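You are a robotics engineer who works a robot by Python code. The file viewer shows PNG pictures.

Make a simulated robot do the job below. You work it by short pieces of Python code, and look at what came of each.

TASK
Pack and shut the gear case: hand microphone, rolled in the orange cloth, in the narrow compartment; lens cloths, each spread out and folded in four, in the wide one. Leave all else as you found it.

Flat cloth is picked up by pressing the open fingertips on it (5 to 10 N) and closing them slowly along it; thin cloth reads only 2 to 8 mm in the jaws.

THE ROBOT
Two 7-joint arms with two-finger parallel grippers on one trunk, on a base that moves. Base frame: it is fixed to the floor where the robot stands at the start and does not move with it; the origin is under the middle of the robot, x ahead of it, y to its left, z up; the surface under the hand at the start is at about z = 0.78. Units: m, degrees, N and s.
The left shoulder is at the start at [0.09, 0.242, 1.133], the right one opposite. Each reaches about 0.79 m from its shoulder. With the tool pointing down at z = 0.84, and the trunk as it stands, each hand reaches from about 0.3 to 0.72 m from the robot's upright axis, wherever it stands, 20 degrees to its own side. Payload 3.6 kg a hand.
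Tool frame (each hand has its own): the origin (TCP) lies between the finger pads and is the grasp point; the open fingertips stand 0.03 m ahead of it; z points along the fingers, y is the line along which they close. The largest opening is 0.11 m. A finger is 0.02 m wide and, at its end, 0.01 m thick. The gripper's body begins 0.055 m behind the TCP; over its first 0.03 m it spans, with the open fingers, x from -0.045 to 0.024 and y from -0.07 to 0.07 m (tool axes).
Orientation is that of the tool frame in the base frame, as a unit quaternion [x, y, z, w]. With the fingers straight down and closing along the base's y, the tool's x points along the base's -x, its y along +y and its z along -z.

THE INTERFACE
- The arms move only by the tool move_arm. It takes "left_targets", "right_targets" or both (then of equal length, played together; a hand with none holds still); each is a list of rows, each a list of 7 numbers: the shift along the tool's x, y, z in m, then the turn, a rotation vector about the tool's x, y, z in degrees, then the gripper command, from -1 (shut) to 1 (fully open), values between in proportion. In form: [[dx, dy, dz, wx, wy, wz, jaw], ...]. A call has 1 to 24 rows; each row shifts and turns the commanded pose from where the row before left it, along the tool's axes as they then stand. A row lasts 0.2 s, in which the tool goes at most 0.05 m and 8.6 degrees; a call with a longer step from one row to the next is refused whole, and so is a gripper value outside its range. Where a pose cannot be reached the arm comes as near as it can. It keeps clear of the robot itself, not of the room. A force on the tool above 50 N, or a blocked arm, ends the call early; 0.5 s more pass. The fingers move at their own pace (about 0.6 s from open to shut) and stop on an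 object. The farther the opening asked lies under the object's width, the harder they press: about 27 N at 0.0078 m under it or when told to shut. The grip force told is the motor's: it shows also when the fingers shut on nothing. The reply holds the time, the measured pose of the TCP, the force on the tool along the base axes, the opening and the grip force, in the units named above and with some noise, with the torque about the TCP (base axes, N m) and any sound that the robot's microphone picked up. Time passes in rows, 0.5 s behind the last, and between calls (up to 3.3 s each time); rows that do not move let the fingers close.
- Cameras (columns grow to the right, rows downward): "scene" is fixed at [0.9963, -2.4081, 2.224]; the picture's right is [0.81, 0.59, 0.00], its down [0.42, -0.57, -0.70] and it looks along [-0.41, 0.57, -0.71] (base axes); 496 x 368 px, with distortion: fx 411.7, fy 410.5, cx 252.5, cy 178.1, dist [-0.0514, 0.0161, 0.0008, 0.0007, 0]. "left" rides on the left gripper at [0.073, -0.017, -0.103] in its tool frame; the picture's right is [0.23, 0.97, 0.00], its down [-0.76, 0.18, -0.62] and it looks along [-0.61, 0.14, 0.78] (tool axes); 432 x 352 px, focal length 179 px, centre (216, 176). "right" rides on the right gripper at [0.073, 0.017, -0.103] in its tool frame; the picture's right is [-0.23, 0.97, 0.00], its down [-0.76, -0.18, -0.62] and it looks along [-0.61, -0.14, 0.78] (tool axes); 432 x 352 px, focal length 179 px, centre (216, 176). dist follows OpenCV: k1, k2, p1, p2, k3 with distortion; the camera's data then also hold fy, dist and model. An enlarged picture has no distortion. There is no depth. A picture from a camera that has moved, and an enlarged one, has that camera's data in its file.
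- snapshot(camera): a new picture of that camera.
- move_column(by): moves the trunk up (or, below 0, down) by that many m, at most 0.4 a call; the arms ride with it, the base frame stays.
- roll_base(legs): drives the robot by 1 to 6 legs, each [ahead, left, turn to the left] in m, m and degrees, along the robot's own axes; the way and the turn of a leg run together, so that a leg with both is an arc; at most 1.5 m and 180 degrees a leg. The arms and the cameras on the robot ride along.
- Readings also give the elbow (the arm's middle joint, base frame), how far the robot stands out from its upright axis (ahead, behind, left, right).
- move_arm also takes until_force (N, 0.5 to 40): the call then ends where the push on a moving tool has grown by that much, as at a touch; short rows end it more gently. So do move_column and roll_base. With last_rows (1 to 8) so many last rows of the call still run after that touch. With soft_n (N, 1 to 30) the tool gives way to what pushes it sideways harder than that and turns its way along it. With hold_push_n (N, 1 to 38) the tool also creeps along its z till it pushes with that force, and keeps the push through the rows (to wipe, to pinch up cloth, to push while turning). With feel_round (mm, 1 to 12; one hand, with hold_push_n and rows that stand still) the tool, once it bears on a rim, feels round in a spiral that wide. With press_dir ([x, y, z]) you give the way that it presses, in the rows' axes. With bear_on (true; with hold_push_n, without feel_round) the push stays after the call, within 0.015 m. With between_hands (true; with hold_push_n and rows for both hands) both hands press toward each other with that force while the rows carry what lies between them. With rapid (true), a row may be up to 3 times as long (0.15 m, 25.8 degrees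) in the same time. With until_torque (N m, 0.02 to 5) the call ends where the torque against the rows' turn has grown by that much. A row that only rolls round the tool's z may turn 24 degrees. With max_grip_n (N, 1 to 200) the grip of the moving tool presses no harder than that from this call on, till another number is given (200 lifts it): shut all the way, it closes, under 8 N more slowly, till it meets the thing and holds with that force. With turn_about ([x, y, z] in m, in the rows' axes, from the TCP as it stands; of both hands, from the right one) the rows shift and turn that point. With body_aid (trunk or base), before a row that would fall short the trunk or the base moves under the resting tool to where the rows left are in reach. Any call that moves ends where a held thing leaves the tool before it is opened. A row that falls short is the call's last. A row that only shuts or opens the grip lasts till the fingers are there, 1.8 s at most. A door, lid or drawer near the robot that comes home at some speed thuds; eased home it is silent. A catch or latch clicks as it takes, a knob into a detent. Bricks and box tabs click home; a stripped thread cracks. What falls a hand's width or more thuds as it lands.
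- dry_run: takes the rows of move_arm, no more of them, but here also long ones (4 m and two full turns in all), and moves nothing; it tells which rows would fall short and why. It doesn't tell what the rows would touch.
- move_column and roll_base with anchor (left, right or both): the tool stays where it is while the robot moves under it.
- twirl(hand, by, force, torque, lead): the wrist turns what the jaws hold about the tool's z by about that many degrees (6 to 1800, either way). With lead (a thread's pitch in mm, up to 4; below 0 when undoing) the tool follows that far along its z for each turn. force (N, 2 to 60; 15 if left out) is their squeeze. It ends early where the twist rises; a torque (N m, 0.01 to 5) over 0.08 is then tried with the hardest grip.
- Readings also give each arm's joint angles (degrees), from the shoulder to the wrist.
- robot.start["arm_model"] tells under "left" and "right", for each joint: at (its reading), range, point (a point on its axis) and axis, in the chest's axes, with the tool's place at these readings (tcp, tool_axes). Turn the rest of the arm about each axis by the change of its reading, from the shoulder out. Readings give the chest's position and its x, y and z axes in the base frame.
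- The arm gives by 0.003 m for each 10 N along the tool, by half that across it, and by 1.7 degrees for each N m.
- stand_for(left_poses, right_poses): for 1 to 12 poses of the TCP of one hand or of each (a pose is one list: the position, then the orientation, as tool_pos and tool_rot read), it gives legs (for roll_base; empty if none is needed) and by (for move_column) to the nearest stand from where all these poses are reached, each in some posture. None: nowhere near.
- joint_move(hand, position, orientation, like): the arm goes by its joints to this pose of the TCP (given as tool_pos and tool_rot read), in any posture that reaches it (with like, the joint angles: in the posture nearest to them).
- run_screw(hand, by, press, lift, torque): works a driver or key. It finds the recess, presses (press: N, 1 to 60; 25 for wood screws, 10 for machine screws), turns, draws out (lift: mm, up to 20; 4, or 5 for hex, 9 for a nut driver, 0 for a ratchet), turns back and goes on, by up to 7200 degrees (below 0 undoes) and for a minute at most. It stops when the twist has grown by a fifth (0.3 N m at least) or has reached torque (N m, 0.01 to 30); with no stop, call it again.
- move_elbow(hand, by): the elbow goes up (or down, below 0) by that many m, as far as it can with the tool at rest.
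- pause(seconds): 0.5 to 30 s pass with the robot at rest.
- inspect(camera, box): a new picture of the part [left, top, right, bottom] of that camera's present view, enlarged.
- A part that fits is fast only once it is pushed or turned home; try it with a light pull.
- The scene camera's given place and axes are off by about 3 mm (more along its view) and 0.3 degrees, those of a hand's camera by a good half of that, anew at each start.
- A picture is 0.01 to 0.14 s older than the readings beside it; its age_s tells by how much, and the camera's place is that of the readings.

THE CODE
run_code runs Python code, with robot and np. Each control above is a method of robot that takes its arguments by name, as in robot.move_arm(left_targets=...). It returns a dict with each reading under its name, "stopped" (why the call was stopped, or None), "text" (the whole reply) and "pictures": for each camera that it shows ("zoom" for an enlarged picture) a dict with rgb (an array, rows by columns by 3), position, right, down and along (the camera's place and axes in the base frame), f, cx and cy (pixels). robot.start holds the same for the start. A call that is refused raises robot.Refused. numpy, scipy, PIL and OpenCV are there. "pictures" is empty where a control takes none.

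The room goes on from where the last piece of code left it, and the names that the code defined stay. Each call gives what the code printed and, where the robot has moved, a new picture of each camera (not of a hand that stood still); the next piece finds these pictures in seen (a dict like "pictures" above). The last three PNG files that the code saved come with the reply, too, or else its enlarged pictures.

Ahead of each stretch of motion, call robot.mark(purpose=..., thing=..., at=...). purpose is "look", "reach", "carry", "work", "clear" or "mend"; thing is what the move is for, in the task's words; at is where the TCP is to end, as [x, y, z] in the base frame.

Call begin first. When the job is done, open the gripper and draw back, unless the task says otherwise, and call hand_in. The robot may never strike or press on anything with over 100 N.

Request:
begin()

```text
The code runs in /workdir/runs/start0.
t: 0.0
left_tool_pos: [0.5171, 0.1214, 1.0346]
left_tool_rot: [0.002, 1.0, -0.002, -0.004]
left_force: [0.0, 0.0, 0.0]
left_torque: [0.0, 0.0, 0.0]
left_gripper_width: 0.11
left_finger_force: 0.0
left_joint angles: [111.5, 29.3, -87.3, 93.6, 140.6, -119.8, 105.8]
left_elbow: [0.3718, 0.369, 1.1848]
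right_tool_pos: [0.3357, -0.2368, 1.0001]
right_tool_rot: [-0.001, 1.0, -0.001, -0.004]
right_force: [0.0, 0.0, 0.0]
right_torque: [0.0, 0.0, 0.0]
right_gripper_width: 0.11
right_finger_force: 0.1
right_joint angles: [109.3, 64.4, -84.4, 141.7, -116.7, 117.3, -141.4]
right_elbow: [0.2489, -0.5109, 1.1582]
trunk travel left (down, up): [-0.25, 0.513]
robot x, y, heading: [-0.0032, -0.0015, -0.1]
stands out: [0.57, 0.27, 0.44, 0.57]
chest position: [0.0713, -0.0001, 1.1368]
chest axes: [[0.9805, 0.0, -0.1965], [0.0, 1.0, 0.0001], [0.1965, -0.0001, 0.9805]]
at 0 s; pictures: scene, right, left
```

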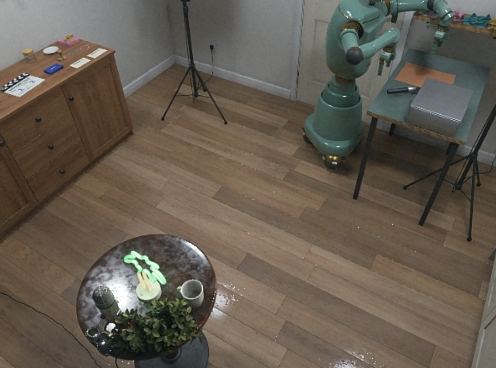

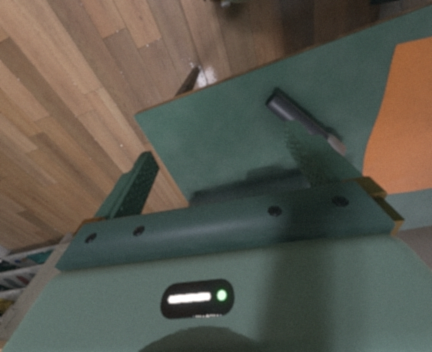

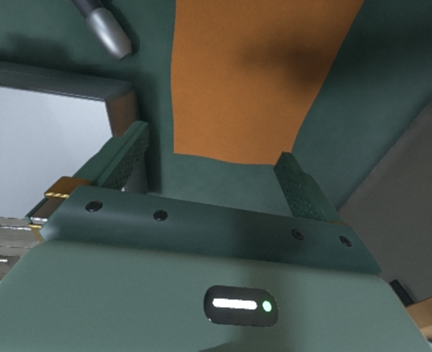

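```python
import json
print(robot.start.keys())
for k,v in robot.start['pictures'].items():
    print(k,{a:(b if a!='rgb' else b.shape) for a,b in v.items()})
print(robot.start['arm_model'])
r=robot.inspect(camera="scene",box=[370,30,496,150])
print(r['text']); print({a:(b if a!='rgb' else b.shape) for a,b in r['pictures']['zoom'].items()})
r=robot.inspect(camera="scene",box=[400,0,496,70])
r=robot.inspect(camera="scene",box=[0,20,130,120])
```

```text
dict_keys(['stopped', 'text', 't', 'left_tool_pos', 'left_tool_rot', 'left_force', 'left_torque', 'left_gripper_width', 'left_finger_force', 'left_joint angles', 'left_elbow', 'right_tool_pos', 'right_tool_rot', 'right_force', 'right_torque', 'right_gripper_width', 'right_finger_force', 'right_joint angles', 'right_elbow', 'trunk travel left (down, up)', 'robot x, y, heading', 'stands out', 'chest position', 'chest axes', 'pictures', 'arm_model'])
scene {'position': array([ 0.9963, -2.4081,  2.224 ]), 'right': array([0.8082, 0.589 , 0.    ]), 'down': array([ 0.4189, -0.5748, -0.7029]), 'along': array([-0.414 ,  0.5681, -0.7113]), 'f': 411.7, 'cx': 252.5, 'cy': 178.1, 'fy': 410.5, 'dist': array([-0.0514,  0.0161,  0.0008,  0.0007,  0.    ]), 'model': 'radial', 'age_s': 0.038, 'rgb': (368, 496, 3)}
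right {'position': array([ 0.2646, -0.2196,  1.104 ]), 'right': array([ 0.2262,  0.9741, -0.0031]), 'down': array([ 0.7672, -0.1763,  0.6167]), 'along': array([ 0.6002, -0.1419, -0.7872]), 'f': 178.6, 'cx': 216.0, 'cy': 176.0, 'age_s': 0.034, 'rgb': (352, 432, 3)}
left {'position': array([0.445 , 0.1053, 1.1393]), 'right': array([-0.2243,  0.9746, -0.0012]), 'down': array([0.7666, 0.1772, 0.6172]), 'along': array([ 0.6017,  0.1374, -0.7869]), 'f': 178.6, 'cx': 216.0, 'cy': 176.0, 'age_s': 0.05, 'rgb': (352, 432, 3)}
{'left': {'at': [111.49, 29.28, -87.29, 93.63, 140.61, -119.8, 105.8], 'range': [[-66.0, 170.0], [-23.0, 147.0], [-147.0, 147.0], [2.0, 144.0], [-164.0, 164.0], [-164.0, 164.0], [-172.0, 172.0]], 'point': [[0.0193, 0.1738, 0.0002], [0.0193, 0.2418, 0.0002], [0.0953, 0.2876, 0.0301], [0.2852, 0.369, 0.1065], [0.3451, 0.2986, 0.1349], [0.4205, 0.1223, 0.1745], [0.431, 0.1221, 0.1205]], 'axis': [[0.0, -1.0, 0.0001], [-0.3668, 0.0001, 0.9303], [-0.8114, -0.4891, -0.3199], [0.3879, -0.0413, -0.9208], [-0.3849, 0.9005, -0.2025], [-0.9123, 0.2401, 0.3317], [-0.1905, 0.0033, 0.9817]], 'slides': [False, False, False, False, False, False, False], 'tcp': [0.4567, 0.1217, -0.012], 'tool_axes': [[-0.9817, 0.0031, -0.1905], [0.0037, 1.0, -0.0026], [0.1905, -0.0033, -0.9817]]}, 'right': {'at': [109.3, 64.4, -84.41, 141.69, -116.72, 117.26, -141.36], 'range': [[-66.0, 170.0], [-23.0, 147.0], [-147.0, 147.0], [2.0, 144.0], [-164.0, 164.0], [-164.0, 164.0], [-172.0, 172.0]], 'point': [[0.0193, -0.1736, 0.0002], [0.0193, -0.2416, 0.0002], [0.0575, -0.326, 0.0136], [0.1703, -0.5104, 0.0562], [0.2134, -0.4271, 0.0795], [0.2496, -0.2363, 0.1048], [0.26, -0.2364, 0.0508]], 'axis': [[0.0, -1.0, 0.0001], [0.331, -0.0001, -0.9436], [0.4078, -0.9018, 0.1431], [-0.4124, -0.042, 0.91], [0.1851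, 0.9742, 0.1289], [-0.4367, 0.6751, -0.5946], [0.1891, -0.0017, -0.982]], 'slides': [False, False, False, False, False, False, False], 'tcp': [0.2855, -0.2367, -0.0818], 'tool_axes': [[-0.982, -0.0009, -0.1891], [-0.0006, 1.0, -0.0018], [0.1891, -0.0017, -0.982]]}}
2.98 times; it has an f, cx and cy of its own
{'position': array([ 0.9963, -2.4081,  2.224 ]), 'right': array([0.8082, 0.589 , 0.    ]), 'down': array([ 0.4189, -0.5748, -0.7029]), 'along': array([-0.414 ,  0.5681, -0.7113]), 'f': 1228.2, 'cx': -290.6, 'cy': 453.1, 'age_s': 0.038, 'rgb': (369, 496, 3)}
at 0 s; pictures: 002_zoom.png, 003_zoom.png, 004_zoom.png
```

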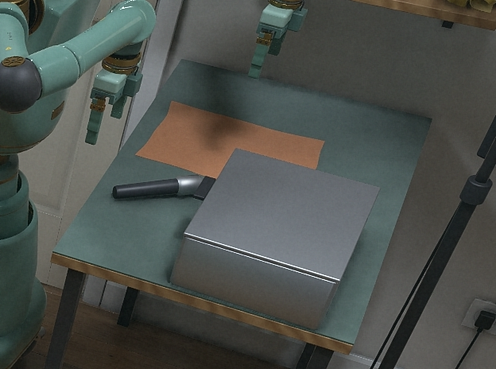

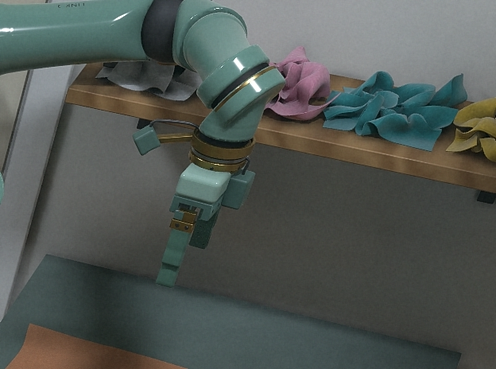

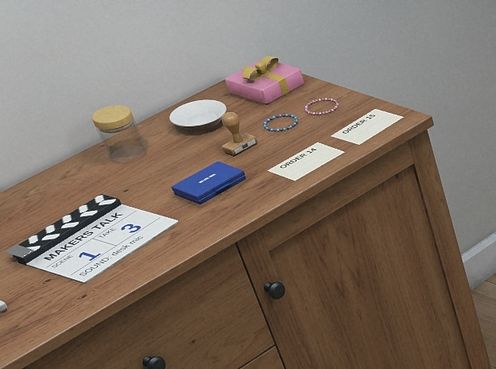

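```python
from PIL import Image
def zoom(cam,box,name=None):
    r=robot.inspect(camera=cam,box=box)
    return r['pictures']['zoom']
Z={}
Z['shelfA']=zoom("scene",[405,0,465,45])
Z['shelfB']=zoom("scene",[440,0,496,42])
Z['case']=zoom("scene",[395,70,480,140])
```

```text
at 0 s; pictures: 005_zoom.png, 006_zoom.png, 007_zoom.png
```

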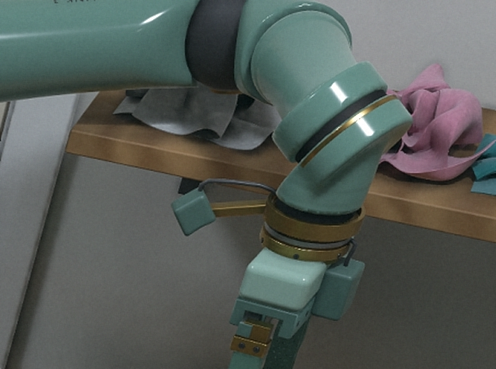

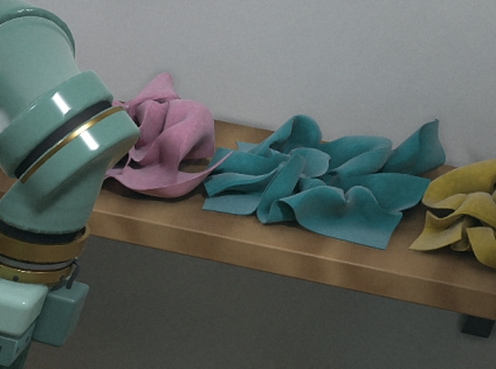

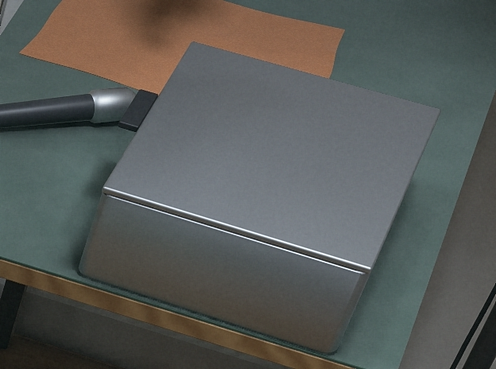

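```python
Z['round']=zoom("scene",[60,220,230,368])
Z['L']=zoom("left",[0,0,216,176])
Z['R']=zoom("right",[216,40,432,216])
```

```text
at 0 s; pictures: 008_zoom.png, 009_zoom.png, 010_zoom.png
```

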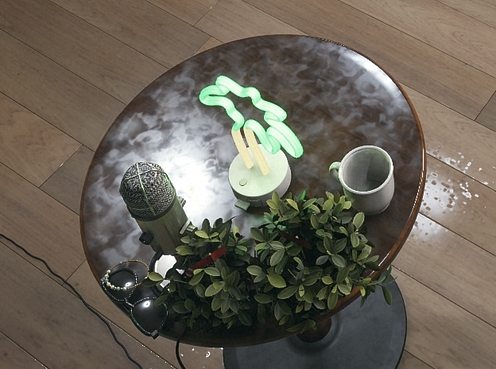

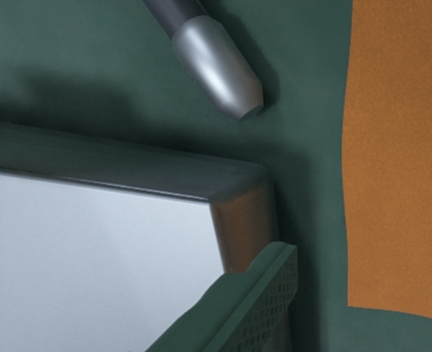

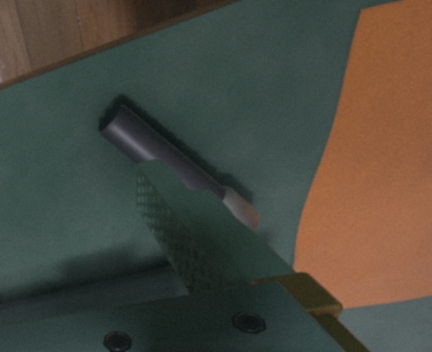

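```python
import cv2
from scipy.spatial.transform import Rotation as Rot
np.set_printoptions(precision=4,suppress=True,linewidth=150)
def ray(p,u,v):
    if 'dist' in p and p.get('dist') is not None:
        K=np.array([[p['f'],0,p['cx']],[0,p.get('fy',p['f']),p['cy']],[0,0,1]])
        x,y=cv2.undistortPoints(np.array([[[u,v]]],float),K,np.array(p['dist'],float))[0,0]
    else:
        x=(u-p['cx'])/p['f']; y=(v-p['cy'])/p['f']
    d=np.array(p['right'])*x+np.array(p['down'])*y+np.array(p['along'])
    return np.array(p['position'],float),d/np.linalg.norm(d)
def onz(p,u,v,z):
    o,d=ray(p,u,v); return o+d*(z-o[2])/d[2]
def onplane(p,u,v,p0,n):
    o,d=ray(p,u,v); return o+d*(np.dot(np.array(p0)-o,n))/np.dot(d,n)
def proj(p,X):
    X=np.array(X,float)-np.array(p['position'])
    x=X@p['right']; y=X@p['down']; z=X@p['along']
    x=x/z;y=y/z
    if 'dist' in p and p.get('dist') is not None:
        k1,k2,p1,p2,k3=p['dist']; r2=x*x+y*y; s=1+k1*r2+k2*r2*r2+k3*r2**3
        x,y=x*s+2*p1*x*y+p2*(r2+2*x*x), y*s+p1*(r2+2*y*y)+2*p2*x*y
    return np.stack([p['cx']+p['f']*x,p['cy']+p.get('fy',p['f'])*y],-1)
def tri(*obs):
    A=np.zeros((3,3));b=np.zeros(3);rs=[]
    for p,u,v in obs:
        o,d=ray(p,u,v);M=np.eye(3)-np.outer(d,d);A+=M;b+=M@o;rs.append((o,M))
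    X=np.linalg.solve(A,b)
    return X,[round(float(np.linalg.norm(M@(X-o))),4) for o,M in rs]
S0=robot.start['pictures']
Z['tab']=zoom("scene",[370,30,496,150])
T=Z['tab']
print('table corners')
for uv in [(181,59),(432,119),(352,344),(52,253)]: print(onz(T,*uv,0.78))
print('cloth')
for uv in [(172,101),(325,141),(136,154)]: print(onz(T,*uv,0.78))
print('cloth corner far-left',tri((T,325,141),(S0['left'],283,164)))
print('left cam cloth',[onz(S0['left'],*uv,0.78) for uv in [(174,152),(285,165)]])
print('right cam cloth',[onz(S0['right'],*uv,0.78) for uv in [(396,44),(372,195)]])
print('table corner',tri((T,52,253),(S0['right'],135,113)))
print('mic end',tri((T,113,192),(S0['right'],272,98)))
C=Z['case']
print('lid corner',tri((C,192,42),(Z['L'],211,201)))
for z in (0.88,0.9,0.92):
  print(z,[onz(C,*uv,z) for uv in [(192,42),(440,110),(371,267),(104,187)]])
print('bottom',[onz(C,*uv,0.78) for uv in [(80,273),(335,352)]])
```

```text
table corners
[0.2885 0.5013 0.78  ]
[0.8507 0.5654 0.78  ]
[ 0.9332 -0.3444  0.78  ]
[ 0.3749 -0.4094  0.78  ]
cloth
[0.3457 0.2962 0.78  ]
[0.6836 0.3281 0.78  ]
[0.3672 0.0319 0.78  ]
cloth corner far-left (array([0.6719, 0.34  , 0.7618]), [0.0143, 0.0143])
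left cam cloth [array([0.6729, 0.0575, 0.78  ]), array([0.6487, 0.3243, 0.78  ])]
right cam cloth [array([0.3325, 0.0326, 0.78  ]), array([0.658 , 0.0891, 0.78  ])]
table corner (array([ 0.355 , -0.3922,  0.7637]), [0.014, 0.014])
mic end (array([ 0.3779, -0.1398,  0.7758]), [0.0096, 0.0096])
lid corner (array([ 0.558 , -0.0216,  0.8891]), [0.0132, 0.0132])
0.88 [array([0.5665, 0.0038, 0.88  ]), array([0.8446, 0.028 , 0.88  ]), array([ 0.868 , -0.3168,  0.88  ]), array([ 0.5906, -0.3427,  0.88  ])]
0.9 [array([ 0.5728, -0.0321,  0.9   ]), array([ 0.8469, -0.0083,  0.9   ]), array([ 0.8699, -0.3479,  0.9   ]), array([ 0.5967, -0.3734,  0.9   ])]
0.92 [array([ 0.5792, -0.068 ,  0.92  ]), array([ 0.8492, -0.0445,  0.92  ]), array([ 0.8718, -0.379 ,  0.92  ]), array([ 0.6027, -0.4041,  0.92  ])]
bottom [array([ 0.5994, -0.3635,  0.78  ]), array([ 0.8716, -0.3355,  0.78  ])]
at 0 s; pictures: 011_zoom.png
```

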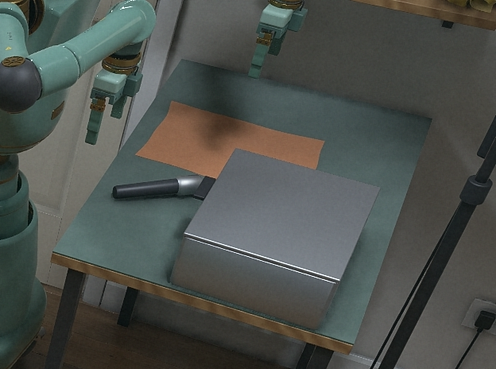

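```python
Z['robot']=zoom("scene",[280,0,496,235])
Z['tab2']=zoom("scene",[385,75,440,115])
Z['Lr']=zoom("left",[280,140,432,352])
```

```text
at 0 s; pictures: 012_zoom.png, 013_zoom.png, 014_zoom.png
```

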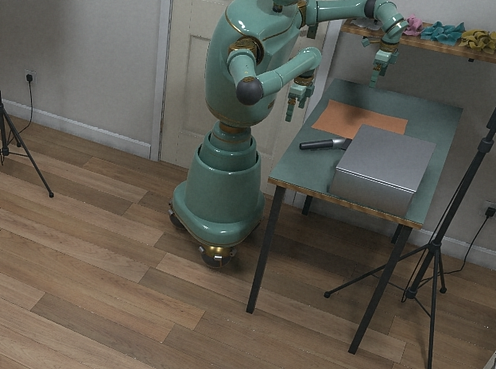

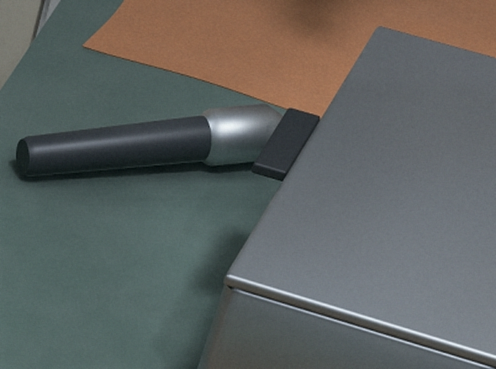

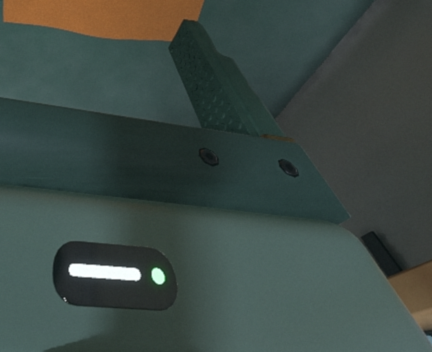

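```python
from scipy.optimize import least_squares
def save(p,name,box=None,s=2,grid=None):
    im=Image.fromarray(np.asarray(p['rgb'] if isinstance(p,dict) else p).astype(np.uint8))
    if box: im=im.crop(box)
    im=im.resize((int(im.width*s),int(im.height*s)),Image.BICUBIC); im.save(name)
Z['rf']=zoom("scene",[370,40,420,85])
Z['lf']=zoom("scene",[415,15,465,60])
Z['Rt']=zoom("right",[100,70,200,150])
```

```text
at 0 s; pictures: 015_zoom.png, 016_zoom.png, 017_zoom.png
```

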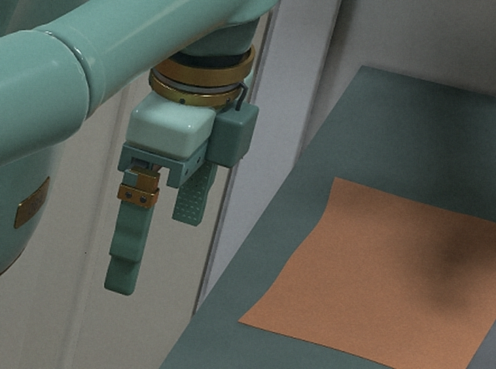

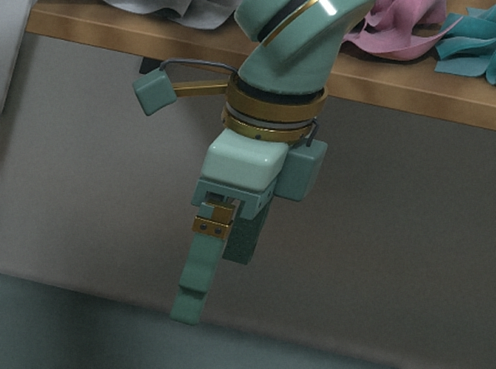

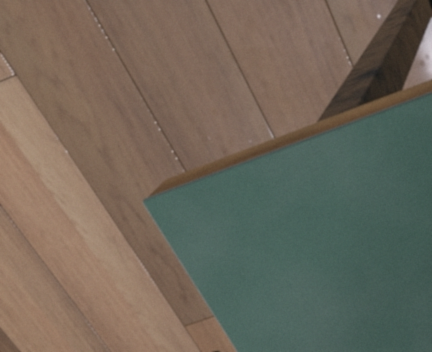

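```python
def corr(p,w):
    q=dict(p);R=Rot.from_rotvec(w[:3]).as_matrix()
    for k in('right','down','along'): q[k]=R@np.array(p[k])
    return q
known=[(Z['rf'],118,292,[0.3357,-0.3018,0.9701]),(Z['rf'],186,222,[0.3357,-0.1818,0.9701]),(Z['lf'],183,322,[0.5171,0.0564,1.0046]),(Z['lf'],236,262,[0.5171,0.1764,1.0046])]
def res(w):
    out=[]
    for p,u,v,X in known: out+=list((proj(corr(p,w),X)-[u,v])/p['f']*2.7)
    return np.r_[out,w*0.2]
print(res(np.zeros(3)))
W=least_squares(res,np.zeros(3)).x; print(np.degrees(W),res(W))
sc=lambda p:corr(p,W)
print('table corner',tri((sc(T),52,253),(Z['Rt'],144,201)))
print('cloth corner',tri((sc(Z['rf']),238,322),(Z['R'],361,10)))
print('lid corner',tri((sc(C),192,42),(Z['L'],211,201)))
print('mic end',tri((sc(Z['tab2']),22,158),(Z['R'],110,117)))
print('table',[onz(sc(T),*uv,0.78) for uv in [(181,59),(432,119),(352,344),(52,253)]])
print('cloth',[onz(sc(T),*uv,0.78) for uv in [(172,101),(325,141),(136,154)]])
for z in (0.88,0.89,0.9):
  print(z,[onz(sc(C),*uv,z) for uv in [(192,42),(440,110),(371,267),(104,187)]])
  print('  tab',[onz(sc(Z['tab2']),*uv,z) for uv in [(287,108),(320,116),(284,176),(252,167)]])
print('bottom',[onz(sc(C),*uv,0.78) for uv in [(80,273),(335,352)]])
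```

```text
[-0.0291 -0.0126 -0.0294 -0.0121 -0.0295 -0.0069 -0.0299 -0.0078  0.      0.      0.    ]
[-0.1239  0.8482  0.2012] [-0.0002 -0.0007 -0.0006 -0.0007  0.0006  0.0013  0.0001 -0.0001 -0.0004  0.003   0.0007]
table corner (array([ 0.3423, -0.3976,  0.7731]), [0.0012, 0.0012])
cloth corner (array([0.3342, 0.0359, 0.7765]), [0.0007, 0.0007])
lid corner (array([ 0.5425, -0.0218,  0.8933]), [0.0004, 0.0004])
mic end (array([ 0.3636, -0.1505,  0.7902]), [0.0012, 0.0012])
table [array([0.2547, 0.5045, 0.78  ]), array([0.8193, 0.5535, 0.78  ]), array([ 0.9048, -0.3525,  0.78  ]), array([ 0.3443, -0.4077,  0.78  ])]
cloth [array([0.313 , 0.2983, 0.78  ]), array([0.6528, 0.3219, 0.78  ]), array([0.3354, 0.0337, 0.78  ])]
0.88 [array([0.5376, 0.0018, 0.88  ]), array([0.8165, 0.0194, 0.88  ]), array([ 0.8411, -0.3239,  0.88  ]), array([ 0.563 , -0.3444,  0.88  ])]
  tab [array([ 0.5234, -0.134 ,  0.88  ]), array([ 0.5449, -0.1308,  0.88  ]), array([ 0.5513, -0.2146,  0.88  ]), array([ 0.5304, -0.2163,  0.88  ])]
0.89 [array([ 0.5411, -0.0162,  0.89  ]), array([0.8179, 0.0013, 0.89  ]), array([ 0.8422, -0.3394,  0.89  ]), array([ 0.5662, -0.3597,  0.89  ])]
  tab [array([ 0.5269, -0.1509,  0.89  ]), array([ 0.5483, -0.1478,  0.89  ]), array([ 0.5547, -0.2309,  0.89  ]), array([ 0.5338, -0.2326,  0.89  ])]
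0.9 [array([ 0.5445, -0.0341,  0.9   ]), array([ 0.8192, -0.0167,  0.9   ]), array([ 0.8434, -0.3549,  0.9   ]), array([ 0.5694, -0.3751,  0.9   ])]
  tab [array([ 0.5304, -0.1678,  0.9   ]), array([ 0.5517, -0.1647,  0.9   ]), array([ 0.558 , -0.2472,  0.9   ]), array([ 0.5373, -0.2489,  0.9   ])]
bottom [array([ 0.5703, -0.3657,  0.78  ]), array([ 0.8431, -0.3426,  0.78  ])]
at 0 s; pictures: none, as the robot has not moved
```

```python
Z['wallR']=zoom("scene",[440,110,496,175])
Z['wallL']=zoom("scene",[260,55,340,125])
Z['shelf']=zoom("scene",[400,0,496,70])
```

```text
at 0 s; pictures: 018_zoom.png, 019_zoom.png, 020_zoom.png
```

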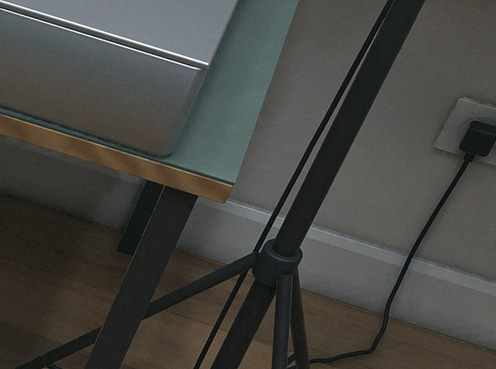

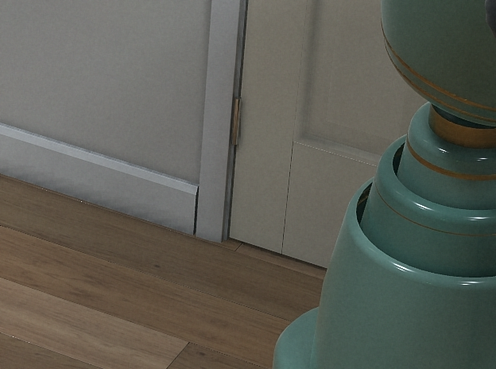

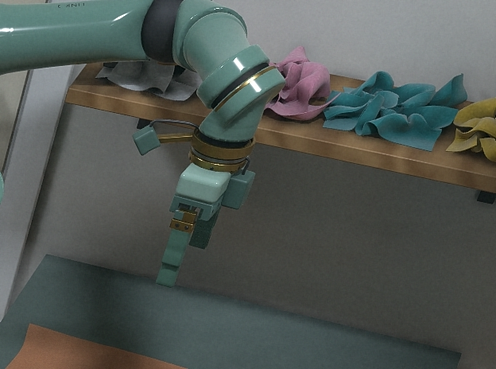

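```python
a=onz(sc(Z['wallL']),0,173,0);b=onz(sc(Z['wallL']),190,234,0);c=onz(sc(Z['wallR']),496,350,0);d=onz(sc(Z['wallR']),310,290,0)
print(a,b,c,d,np.degrees(np.arctan2((c-a)[1],(c-a)[0])))
print('door',onz(sc(Z['wallL']),280,253,0),onz(sc(Z['wallL']),210,241,0))
print('leg',onz(sc(Z['wallR']),125,253,0))
u=(c-a)/np.linalg.norm(c-a);n=np.array([-u[1],u[0],0])
wall0=a+n*0.015
Sh=sc(Z['shelf'])
for uv in [(88,62),(355,80),(345,76)]: print('shelf back',onplane(Sh,*uv,wall0,n))
print('bracket',onplane(Sh,486,202,wall0,n))
for z in (1.1,1.12,1.14,1.16,1.18,1.2):
    print(z,[onz(Sh,*uv,z) for uv in [(69,87),(496,168),(88,62)]])
print('br',tri((Sh,486,202),(Z['Lr'],370,235)))
```

```text
[-1.0958  0.392   0.    ] [-0.6928  0.4281  0.    ] [1.2556 0.6031 0.    ] [1.0147 0.5821 0.    ] 5.130595667896023
door [-0.5281  0.4708  0.    ] [-0.6511  0.4302  0.    ]
leg [0.7769 0.51   0.    ]
shelf back [0.2354 0.5265 1.0499]
shelf back [0.5683 0.5564 1.0938]
shelf back [0.5551 0.5552 1.0963]
bracket [0.7709 0.5746 0.9752]
1.1 [array([0.276 , 0.3115, 1.1   ]), array([0.781 , 0.3764, 1.1   ]), array([0.2679, 0.4012, 1.1   ])]
1.12 [array([0.2888, 0.2631, 1.12  ]), array([0.7849, 0.3269, 1.12  ]), array([0.2808, 0.3512, 1.12  ])]
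1.14 [array([0.3016, 0.2147, 1.14  ]), array([0.7887, 0.2774, 1.14  ]), array([0.2938, 0.3012, 1.14  ])]
1.16 [array([0.3144, 0.1663, 1.16  ]), array([0.7925, 0.2278, 1.16  ]), array([0.3068, 0.2512, 1.16  ])]
1.18 [array([0.3273, 0.1179, 1.18  ]), array([0.7964, 0.1783, 1.18  ]), array([0.3197, 0.2013, 1.18  ])]
1.2 [array([0.3401, 0.0695, 1.2   ]), array([0.8002, 0.1287, 1.2   ]), array([0.3327, 0.1513, 1.2   ])]
br (array([0.7703, 0.5817, 0.9729]), [0.0006, 0.0006])
at 0 s; pictures: none, as the robot has not moved
```

```python
ST=dict(robot.start)
def upd(r):
    for k,v in r.items():
        if k not in('pictures','text','stopped'): ST[k]=v
    return r
def pose(h): return np.array(ST[h+'_tool_pos'],float),Rot.from_quat(ST[h+'_tool_rot'])
RD=Rot.from_quat([0,1,0,0])
def ori(yaw=0,pitch=0,roll=0):
    # fingers down; pitch>0 leans the fingers toward the heading 'yaw'; roll about the heading
    return Rot.from_euler('z',yaw,degrees=True)*Rot.from_euler('x',roll,degrees=True)*Rot.from_euler('y',-pitch,degrees=True)*RD
def rows_from(p0,R0,poses):
    rows=[]
    for p,R,j in poses:
        d=R0.inv().apply(np.array(p)-p0); w=(R0.inv()*R).as_rotvec(degrees=True)
        rows.append([*map(float,d),*map(float,w),float(j)]); p0,R0=np.array(p,float),R
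    return rows
print(ori(0,90).apply([0,0,1]))
p,R=pose('right')
r=robot.dry_run(right_targets=rows_from(p,R,[([0.45,-0.2,0.95],ori(4,50),0),([0.52,-0.195,0.90],ori(4,60),0)]))
print(r)
```

```text
[ 1.  0. -0.]
{'stopped': None, 'text': 'right hand would fall short: row 1, 2 (row 1: joint 4 at its end (1 is at the shoulder); short by 0.105 m and 42.0 degrees; another posture of the arm reaches the last pose; with body_aid the robot looks for a place from which the rows are in reach)', 'right hand would fall short': 'row 1, 2 (row 1: joint 4 at its end (1 is at the shoulder); short by 0.105 m and 42.0 degrees; another posture of the arm reaches the last pose; with body_aid the robot looks for a place from which the rows are in reach)', 'pictures': {}}
at 0 s; pictures: scene
```

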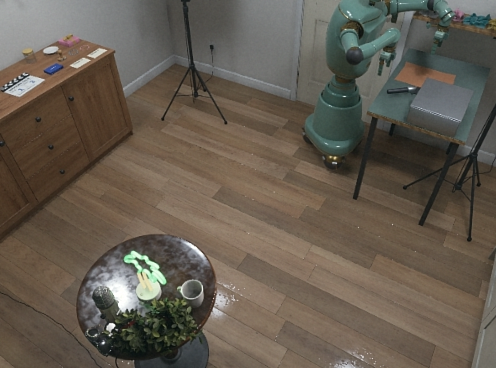

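```python
AM=robot.start['arm_model']
def chest():
    return np.array(ST['chest position'],float),np.array(ST['chest axes'],float).T
def rotm(a,t):
    a=a/np.linalg.norm(a);K=np.array([[0,-a[2],a[1]],[a[2],0,-a[0]],[-a[1],a[0],0]])
    return np.eye(3)+np.sin(t)*K+(1-np.cos(t))*K@K
def fk(h,q,ch=None):
    m=AM[h];cp,cR=ch or chest()
    R=cR.copy();t=cp.copy();pts=[];axs=[]
    for i in range(7):
        P=np.array(m['point'][i]);A=np.array(m['axis'][i])
        pts.append(R@P+t);axs.append(R@A)
        Ri=rotm(A,np.radians(q[i]-m['at'][i]))
        t=R@(P-Ri@P)+t;R=R@Ri
    return R@np.array(m['tcp'])+t,R@np.array(m['tool_axes']).T,np.array(pts),np.array(axs)
for h in('left','right'):
    p,R,pts,axs=fk(h,ST[h+'_joint angles']);print(p,R,pts,[np.degrees(np.arccos(axs[i]@axs[i+1])) for i in range(6)])
def ik(h,p,R,q0,ch=None,it=60):
    q=np.array(q0,float);lim=np.array(AM[h]['range'])
    Rm=R.as_matrix()
    for k in range(it):
        pp,RR,pts,axs=fk(h,q,ch)
        e=np.r_[np.array(p)-pp,0.3*Rot.from_matrix(Rm@RR.T).as_rotvec()]
        if np.linalg.norm(e)<3e-4: break
        J=np.vstack([np.cross(axs,pp-pts).T,0.3*axs.T])
        free=np.ones(7)
        for _ in range(3):
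            Jf=J*free
            dq=np.degrees(Jf.T@np.linalg.solve(Jf@Jf.T+1e-4*np.eye(6),e))
            bad=((q+dq<lim[:,0])&(dq<0)|(q+dq>lim[:,1])&(dq>0))&(free>0)&((q<=lim[:,0]+.5)|(q>=lim[:,1]-.5))
            if not bad.any():break
            free[bad]=0
        dq*=min(1,10/max(1e-9,abs(dq).max()))
        q=np.clip(q+dq,lim[:,0],lim[:,1])
    return q,np.linalg.norm(e),pts
def interp(p0,R0,p1,R1,n):
    w=(R0.inv()*R1).as_rotvec()
    return [(p0+(np.array(p1)-p0)*k/n,R0*Rot.from_rotvec(w*k/n)) for k in range(1,n+1)]
def sim(h,poses,q=None,ch=None,show=True):
    q=np.array(ST[h+'_joint angles'] if q is None else q,float)
    p0,R0,_,_=fk(h,q,ch);R0=Rot.from_matrix(R0)
    for P in poses:
        p,R=np.array(P[0],float),P[1]
        n=int(max(1,np.linalg.norm(p-p0)/0.02,(R0.inv()*R).magnitude()/0.08))
        em=0
        for pp,RR in interp(p0,R0,p,R,n):
            q,e,pts=ik(h,pp,RR,q,ch,20);em=max(em,e)
        p0,R0=p,R
        if show: print(p,'err %.4f'%em,'q',np.round(q).astype(int),'elb',np.round(pts[3],3),'wr',np.round(pts[5],3))
    return q
CY=4.3
cu=np.array([np.cos(np.radians(CY)),np.sin(np.radians(CY)),0]);cv=np.array([-cu[1],cu[0],0]);ez=np.array([0,0,1.])
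front=np.array([0.5545,-0.193,0.889]);hinge=front+0.276*cu
def lidpose(th,phi,back=0.033,dz=0):
    Rl=Rot.from_rotvec(cv*np.radians(th))
    R=Rl*ori(CY,90-phi)*Rot.from_euler('z',90,degrees=True)
    return hinge+Rl.apply(front-hinge-cu*back+ez*dz),R
for th in (0,30,60,90,105): print(th,lidpose(th,0)[0],lidpose(th,0)[1].apply([0,0,1]),lidpose(th,0)[1].apply([1,0,0]))
```

```text
[0.5169 0.1218 1.0354] [[-1.      0.0022 -0.0059]
 [ 0.0022  1.     -0.0032]
 [ 0.0059 -0.0031 -1.    ]] [[0.0903 0.1737 1.1332]
 [0.0903 0.2417 1.1332]
 [0.1706 0.2875 1.1476]
 [0.3718 0.369  1.1853]
 [0.4362 0.2986 1.2013]
 [0.5181 0.1224 1.2253]
 [0.5177 0.1222 1.1703]] [np.float64(90.00070860830628), np.float64(90.0018909155701), np.float64(89.99862403427154), np.float64(90.0021320093021), np.float64(59.98674051590222), np.float64(59.98596510036381)]
[ 0.335  -0.2368  1.0005] [[-1.     -0.0015 -0.0082]
 [-0.0014  1.     -0.0019]
 [ 0.0082 -0.0018 -1.    ]] [[ 0.0903 -0.1737  1.1332]
 [ 0.0903 -0.2417  1.1332]
 [ 0.1304 -0.3261  1.1388]
 [ 0.2493 -0.5105  1.1584]
 [ 0.2961 -0.4272  1.1728]
 [ 0.3366 -0.2364  1.1905]
 [ 0.3361 -0.2365  1.1355]] [np.float64(89.99940957628687), np.float64(89.99730561168104), np.float64(90.00488128634605), np.float64(89.99694124425417), np.float64(59.98588263830309), np.float64(59.98911099296065)]
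0 [ 0.5216 -0.1955  0.889 ] [ 0.9972  0.075  -0.    ] [-0.075   0.9972 -0.    ]
30 [ 0.5629 -0.1924  1.0435] [ 0.8636  0.0649 -0.5   ] [-0.075   0.9972 -0.    ]
60 [ 0.6757 -0.1839  1.1566] [ 0.4986  0.0375 -0.866 ] [-0.075   0.9972 -0.    ]
90 [ 0.8297 -0.1723  1.198 ] [ 0. -0. -1.] [-0.075   0.9972 -0.    ]
105 [ 0.9095 -0.1663  1.1875] [-0.2581 -0.0194 -0.9659] [-0.075   0.9972  0.    ]
at 0 s; pictures: none, as the robot has not moved
```

```python
Z['Ls']=zoom("left",[380,260,432,320])
def plane_of(p,a,b):
    o,d1=ray(p,*a);_,d2=ray(p,*b);n=np.cross(d1,d2);return o,n/np.linalg.norm(n)
o,nn=plane_of(Sh,(68,101),(496,192))
for uv in [(395,276),(430,261)]: print(onplane(Z['Lr'],*uv,o,nn))
print(proj(Sh,ST['left_elbow']),proj(Sh,[0.5181,0.1224,1.2253]))
im=np.asarray(Z['Ls']['rgb']).astype(float);save(np.clip(im*1.8,0,255),'a.png',s=1.5)
save(np.clip(Z['shelf']['rgb']*1.3,0,255),'b.png',s=2)
```

```text
[0.6192 0.3567 1.075 ]
[0.5946 0.3562 1.0744]
[177.6307  22.7829] [242.7458  86.2538]
at 0 s; pictures: a.png, b.png
```

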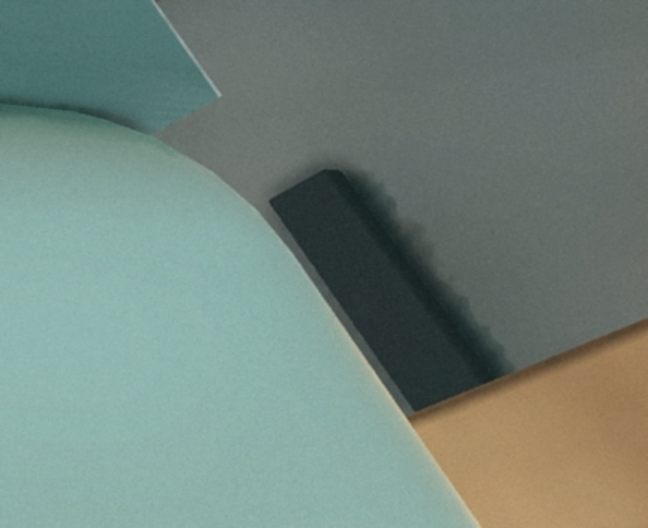

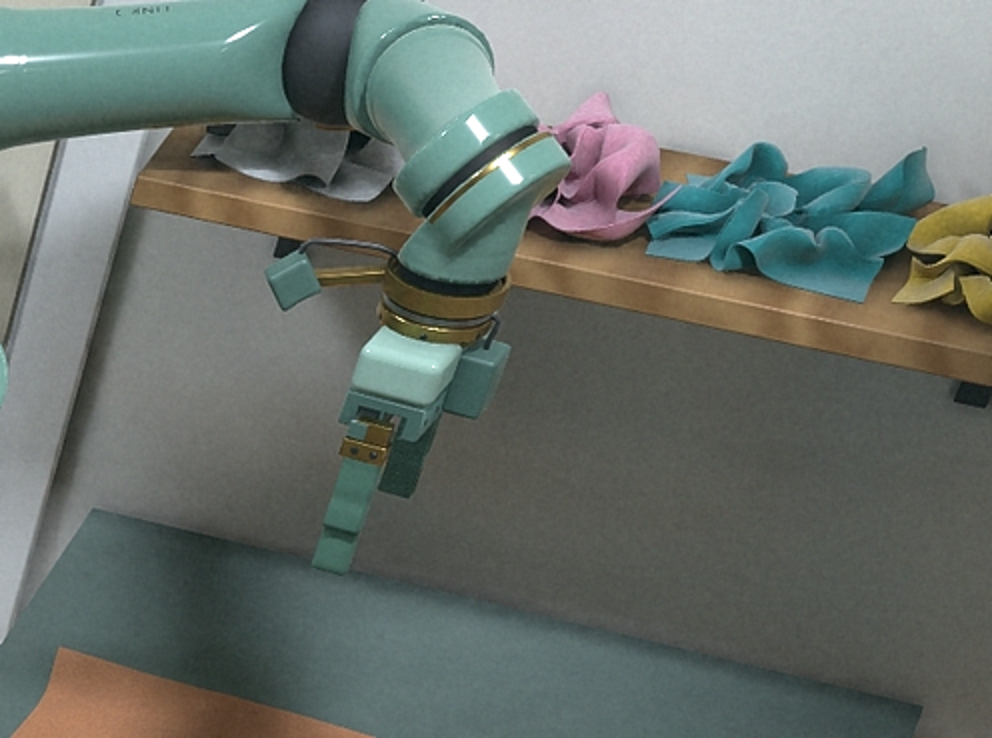

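```python
RY=5.1
eU=np.array([np.cos(np.radians(RY)),np.sin(np.radians(RY)),0]);eV=np.array([-eU[1],eU[0],0])
def P(U,V,z): return U*eU+V*eV+z*ez
def UV(p): p=np.array(p,float);return np.array([p@eU,p@eV,p[2]])
def mkch(x,y,hd,z,pitch=0):
    R=Rot.from_euler('z',hd,degrees=True)
    return np.array([x,y,0])+R.apply([0.363*np.sin(np.radians(pitch)),0,z]),(R*Rot.from_euler('y',pitch,degrees=True)).as_matrix()
def cage(th,psi,sgn,depth=0.02):
    tip=hinge+Rot.from_rotvec(cv*np.radians(th)).apply(front-hinge-cu*0.022)
    R=ori(CY,90-psi)*Rot.from_euler('z',90*sgn,degrees=True)
    return tip+R.apply([0,0,depth-0.03]),R
for st in [(0.14,-0.10,25,1.27),(0.13,-0.10,30,1.27),(0.12,-0.08,20,1.27)]:
  for sgn in (1,-1):
    ch=mkch(*st);print(st,sgn)
    p0,R0=cage(0,25,sgn)
    sim('right',[(p0-R0.apply([0,0,0.04])+ez*0.01,R0),cage(0,25,sgn),cage(30,30,sgn,0.035),cage(60,40,sgn,.035),cage(90,50,sgn,.035),cage(110,60,sgn,.035)],ch=ch)
print('tripod foot',onz(sc(Z['robot']),327,294,0),'leg',onz(sc(Z['robot']),250,311,0),onz(sc(Z['robot']),305,213,0))
Zr=sc(Z['robot'])
for z in np.arange(0.1,1.3,0.1): print(round(z,1),proj(Zr,[0,0,z]),np.linalg.norm(proj(Zr,[0.09,0.04,z])-proj(Zr,[0,0,z])))
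```

```text
(0.14, -0.1, 25, 1.27) 1
[ 0.4874 -0.198   0.9201] err 0.1123 q [ 100  -17 -147  138 -164  128   54] elb [ 0.48  -0.09   1.295] wr [ 0.288 -0.119  1.08 ]
[ 0.5235 -0.1953  0.8932] err 0.1353 q [  98   -8 -147  128 -164  120   45] elb [ 0.513 -0.128  1.288] wr [ 0.337 -0.088  1.062]
[ 0.5767 -0.1913  1.0355] err 0.1263 q [ 123   13 -147  143 -164  105   36] elb [ 0.528 -0.244  1.417] wr [ 0.407 -0.134  1.178]
[ 0.685  -0.1832  1.1439] err 0.0687 q [ 136   49 -146  131 -157   79   -1] elb [ 0.507 -0.445  1.408] wr [ 0.54  -0.194  1.266]
[ 0.8329 -0.1721  1.1832] err 0.0000 q [ 127   42 -137   88 -117   61  -36] elb [ 0.531 -0.396  1.401] wr [ 0.711 -0.181  1.329]
[ 0.9339 -0.1645  1.1647] err 0.0001 q [ 103   21 -126   24  -87   71  -87] elb [ 0.566 -0.267  1.32 ] wr [ 0.839 -0.172  1.329]
(0.14, -0.1, 25, 1.27) -1
[ 0.4874 -0.198   0.9201] err 0.1124 q [ 100  -17 -147  138 -164  128 -126] elb [ 0.48  -0.09   1.295] wr [ 0.288 -0.119  1.08 ]
[ 0.5235 -0.1953  0.8932] err 0.1354 q [  98   -8 -147  128 -164  120 -135] elb [ 0.513 -0.127  1.288] wr [ 0.337 -0.088  1.062]
[ 0.5767 -0.1913  1.0355] err 0.1263 q [ 123   13 -147  143 -164  105 -144] elb [ 0.528 -0.244  1.417] wr [ 0.407 -0.133  1.178]
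[ 0.685  -0.1832  1.1439] err 0.0688 q [ 135   44 -147  131 -158   80 -172] elb [ 0.514 -0.417  1.419] wr [ 0.532 -0.179  1.256]
[ 0.8329 -0.1721  1.1832] err 0.0921 q [ 128   38 -147  101 -143   53 -172] elb [ 0.532 -0.384  1.407] wr [ 0.664 -0.169  1.263]
[ 0.9339 -0.1645  1.1647] err 0.1494 q [ 117   35 -147   80 -136   37 -172] elb [ 0.554 -0.356  1.369] wr [ 0.737 -0.181  1.228]
(0.13, -0.1, 30, 1.27) 1
[ 0.4874 -0.198   0.9201] err 0.1181 q [  98  -13 -147  139 -164  132   55] elb [ 0.484 -0.073  1.286] wr [ 0.283 -0.114  1.081]
[ 0.5235 -0.1953  0.8932] err 0.1418 q [  96   -4 -147  130 -164  123   46] elb [ 0.517 -0.111  1.281] wr [ 0.331 -0.081  1.062]
[ 0.5767 -0.1913  1.0355] err 0.1335 q [ 122   19 -147  144 -164  110   33] elb [ 0.541 -0.239  1.411] wr [ 0.407 -0.122  1.182]
[ 0.685  -0.1832  1.1439] err 0.0796 q [ 137   60 -146  133 -160   86   -8] elb [ 0.514 -0.459  1.38 ] wr [ 0.54  -0.194  1.266]
[ 0.8329 -0.1721  1.1832] err 0.0000 q [ 129   50 -137   91 -122   66  -38] elb [ 0.538 -0.405  1.388] wr [ 0.711 -0.181  1.329]
[ 0.9339 -0.1645  1.1647] err 0.0002 q [ 107   32 -127   36  -92   70  -80] elb [ 0.574 -0.288  1.334] wr [ 0.839 -0.172  1.329]
(0.13, -0.1, 30, 1.27) -1
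[ 0.4874 -0.198   0.9201] err 0.1178 q [  97  -13 -147  139 -164  132 -125] elb [ 0.485 -0.074  1.285] wr [ 0.283 -0.114  1.081]
[ 0.5235 -0.1953  0.8932] err 0.1413 q [  96   -4 -147  130 -164  124 -134] elb [ 0.518 -0.112  1.28 ] wr [ 0.332 -0.081  1.061]
[ 0.5767 -0.1913  1.0355] err 0.1330 q [ 122   19 -147  144 -164  110 -147] elb [ 0.542 -0.24   1.41 ] wr [ 0.407 -0.123  1.182]
[ 0.685  -0.1832  1.1439] err 0.0789 q [ 133   49 -147  133 -163   88 -172] elb [ 0.531 -0.406  1.402] wr [ 0.525 -0.162  1.247]
[ 0.8329 -0.1721  1.1832] err 0.1038 q [ 128   46 -147  102 -148   57 -172] elb [ 0.544 -0.384  1.391] wr [ 0.666 -0.16   1.254]
[ 0.9339 -0.1645  1.1647] err 0.1530 q [ 117   42 -147   81 -140   39 -172] elb [ 0.563 -0.355  1.359] wr [ 0.743 -0.175  1.221]
(0.12, -0.08, 20, 1.27) 1
[ 0.4874 -0.198   0.9201] err 0.0975 q [ -41  -23    9  129 -164   21 -128] elb [ 0.024 -0.247  1.032] wr [ 0.308 -0.245  0.976]
[ 0.5235 -0.1953  0.8932] err 0.0383 q [ -31  -23   13  120 -164   22 -130] elb [ 0.063 -0.235  1.008] wr [ 0.346 -0.238  0.95 ]
[ 0.5767 -0.1913  1.0355] err 0.1086 q [ -21  -23   23  136 -164   52 -141] elb [ 0.11  -0.222  0.988] wr [ 0.387 -0.283  1.048]
[ 0.685  -0.1832  1.1439] err 0.2087 q [   3  -23   31  126 -164   59 -148] elb [ 0.247 -0.178  0.983] wr [ 0.492 -0.298  1.081]
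[ 0.8329 -0.1721  1.1832] err 0.2667 q [  56  -23   63   65 -164   23 -172] elb [ 0.426 -0.121  1.115] wr [ 0.709 -0.174  1.086]
[ 0.9339 -0.1645  1.1647] err 0.2742 q [  89  -23  118   28 -164  -50 -172] elb [ 0.466 -0.107  1.252] wr [0.727 0.005 1.195]
(0.12, -0.08, 20, 1.27) -1
[ 0.4874 -0.198   0.9201] err 0.1285 q [ 104  -14 -147  136 -164  121 -130] elb [ 0.468 -0.114  1.317] wr [ 0.291 -0.1    1.088]
[ 0.5235 -0.1953  0.8932] err 0.1473 q [ 100   -3 -147  124 -164  111 -142] elb [ 0.502 -0.165  1.301] wr [ 0.358 -0.075  1.066]
[ 0.5767 -0.1913  1.0355] err 0.1382 q [ 124   21 -147  136 -164   94 -155] elb [ 0.499 -0.303  1.414] wr [ 0.429 -0.136  1.188]
[ 0.685  -0.1832  1.1439] err 0.0700 q [ 132   41 -147  124 -157   71 -172] elb [ 0.473 -0.412  1.419] wr [ 0.532 -0.182  1.253]
[ 0.8329 -0.1721  1.1832] err 0.0961 q [ 124   34 -147   94 -142   45 -172] elb [ 0.496 -0.371  1.402] wr [ 0.658 -0.178  1.259]
[ 0.9339 -0.1645  1.1647] err 0.1603 q [ 114   30 -147   74 -135   31 -172] elb [ 0.518 -0.342  1.361] wr [ 0.721 -0.188  1.223]
tripod foot [ 0.6372 -0.0429  0.    ] leg [ 0.3843 -0.361   0.    ] [0.3022 0.4841 0.    ]
0.1 [217.0632 224.61  ] 19.29009878050026
0.2 [219.5426 209.5202] 19.718882196556258
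0.3 [222.1333 193.7526] 20.16747407279245
0.4 [224.8431 177.2604] 20.637301092165867
0.5 [227.6804 159.9926] 21.12993225538289
0.6 [230.6543 141.893 ] 21.647097292059296
0.7 [233.775 122.9  ] 22.190708032315886
0.8 [237.0536 102.946 ] 22.762883313026233
0.9 [240.5024  81.9559] 23.365978124319007
1.0 [244.1351  59.8471] 24.0026178681796
1.1 [247.9666  36.5276] 24.6757388126743
1.2 [252.0139  11.8951] 25.388636096640603
at 0 s; pictures: none, as the robot has not moved
```

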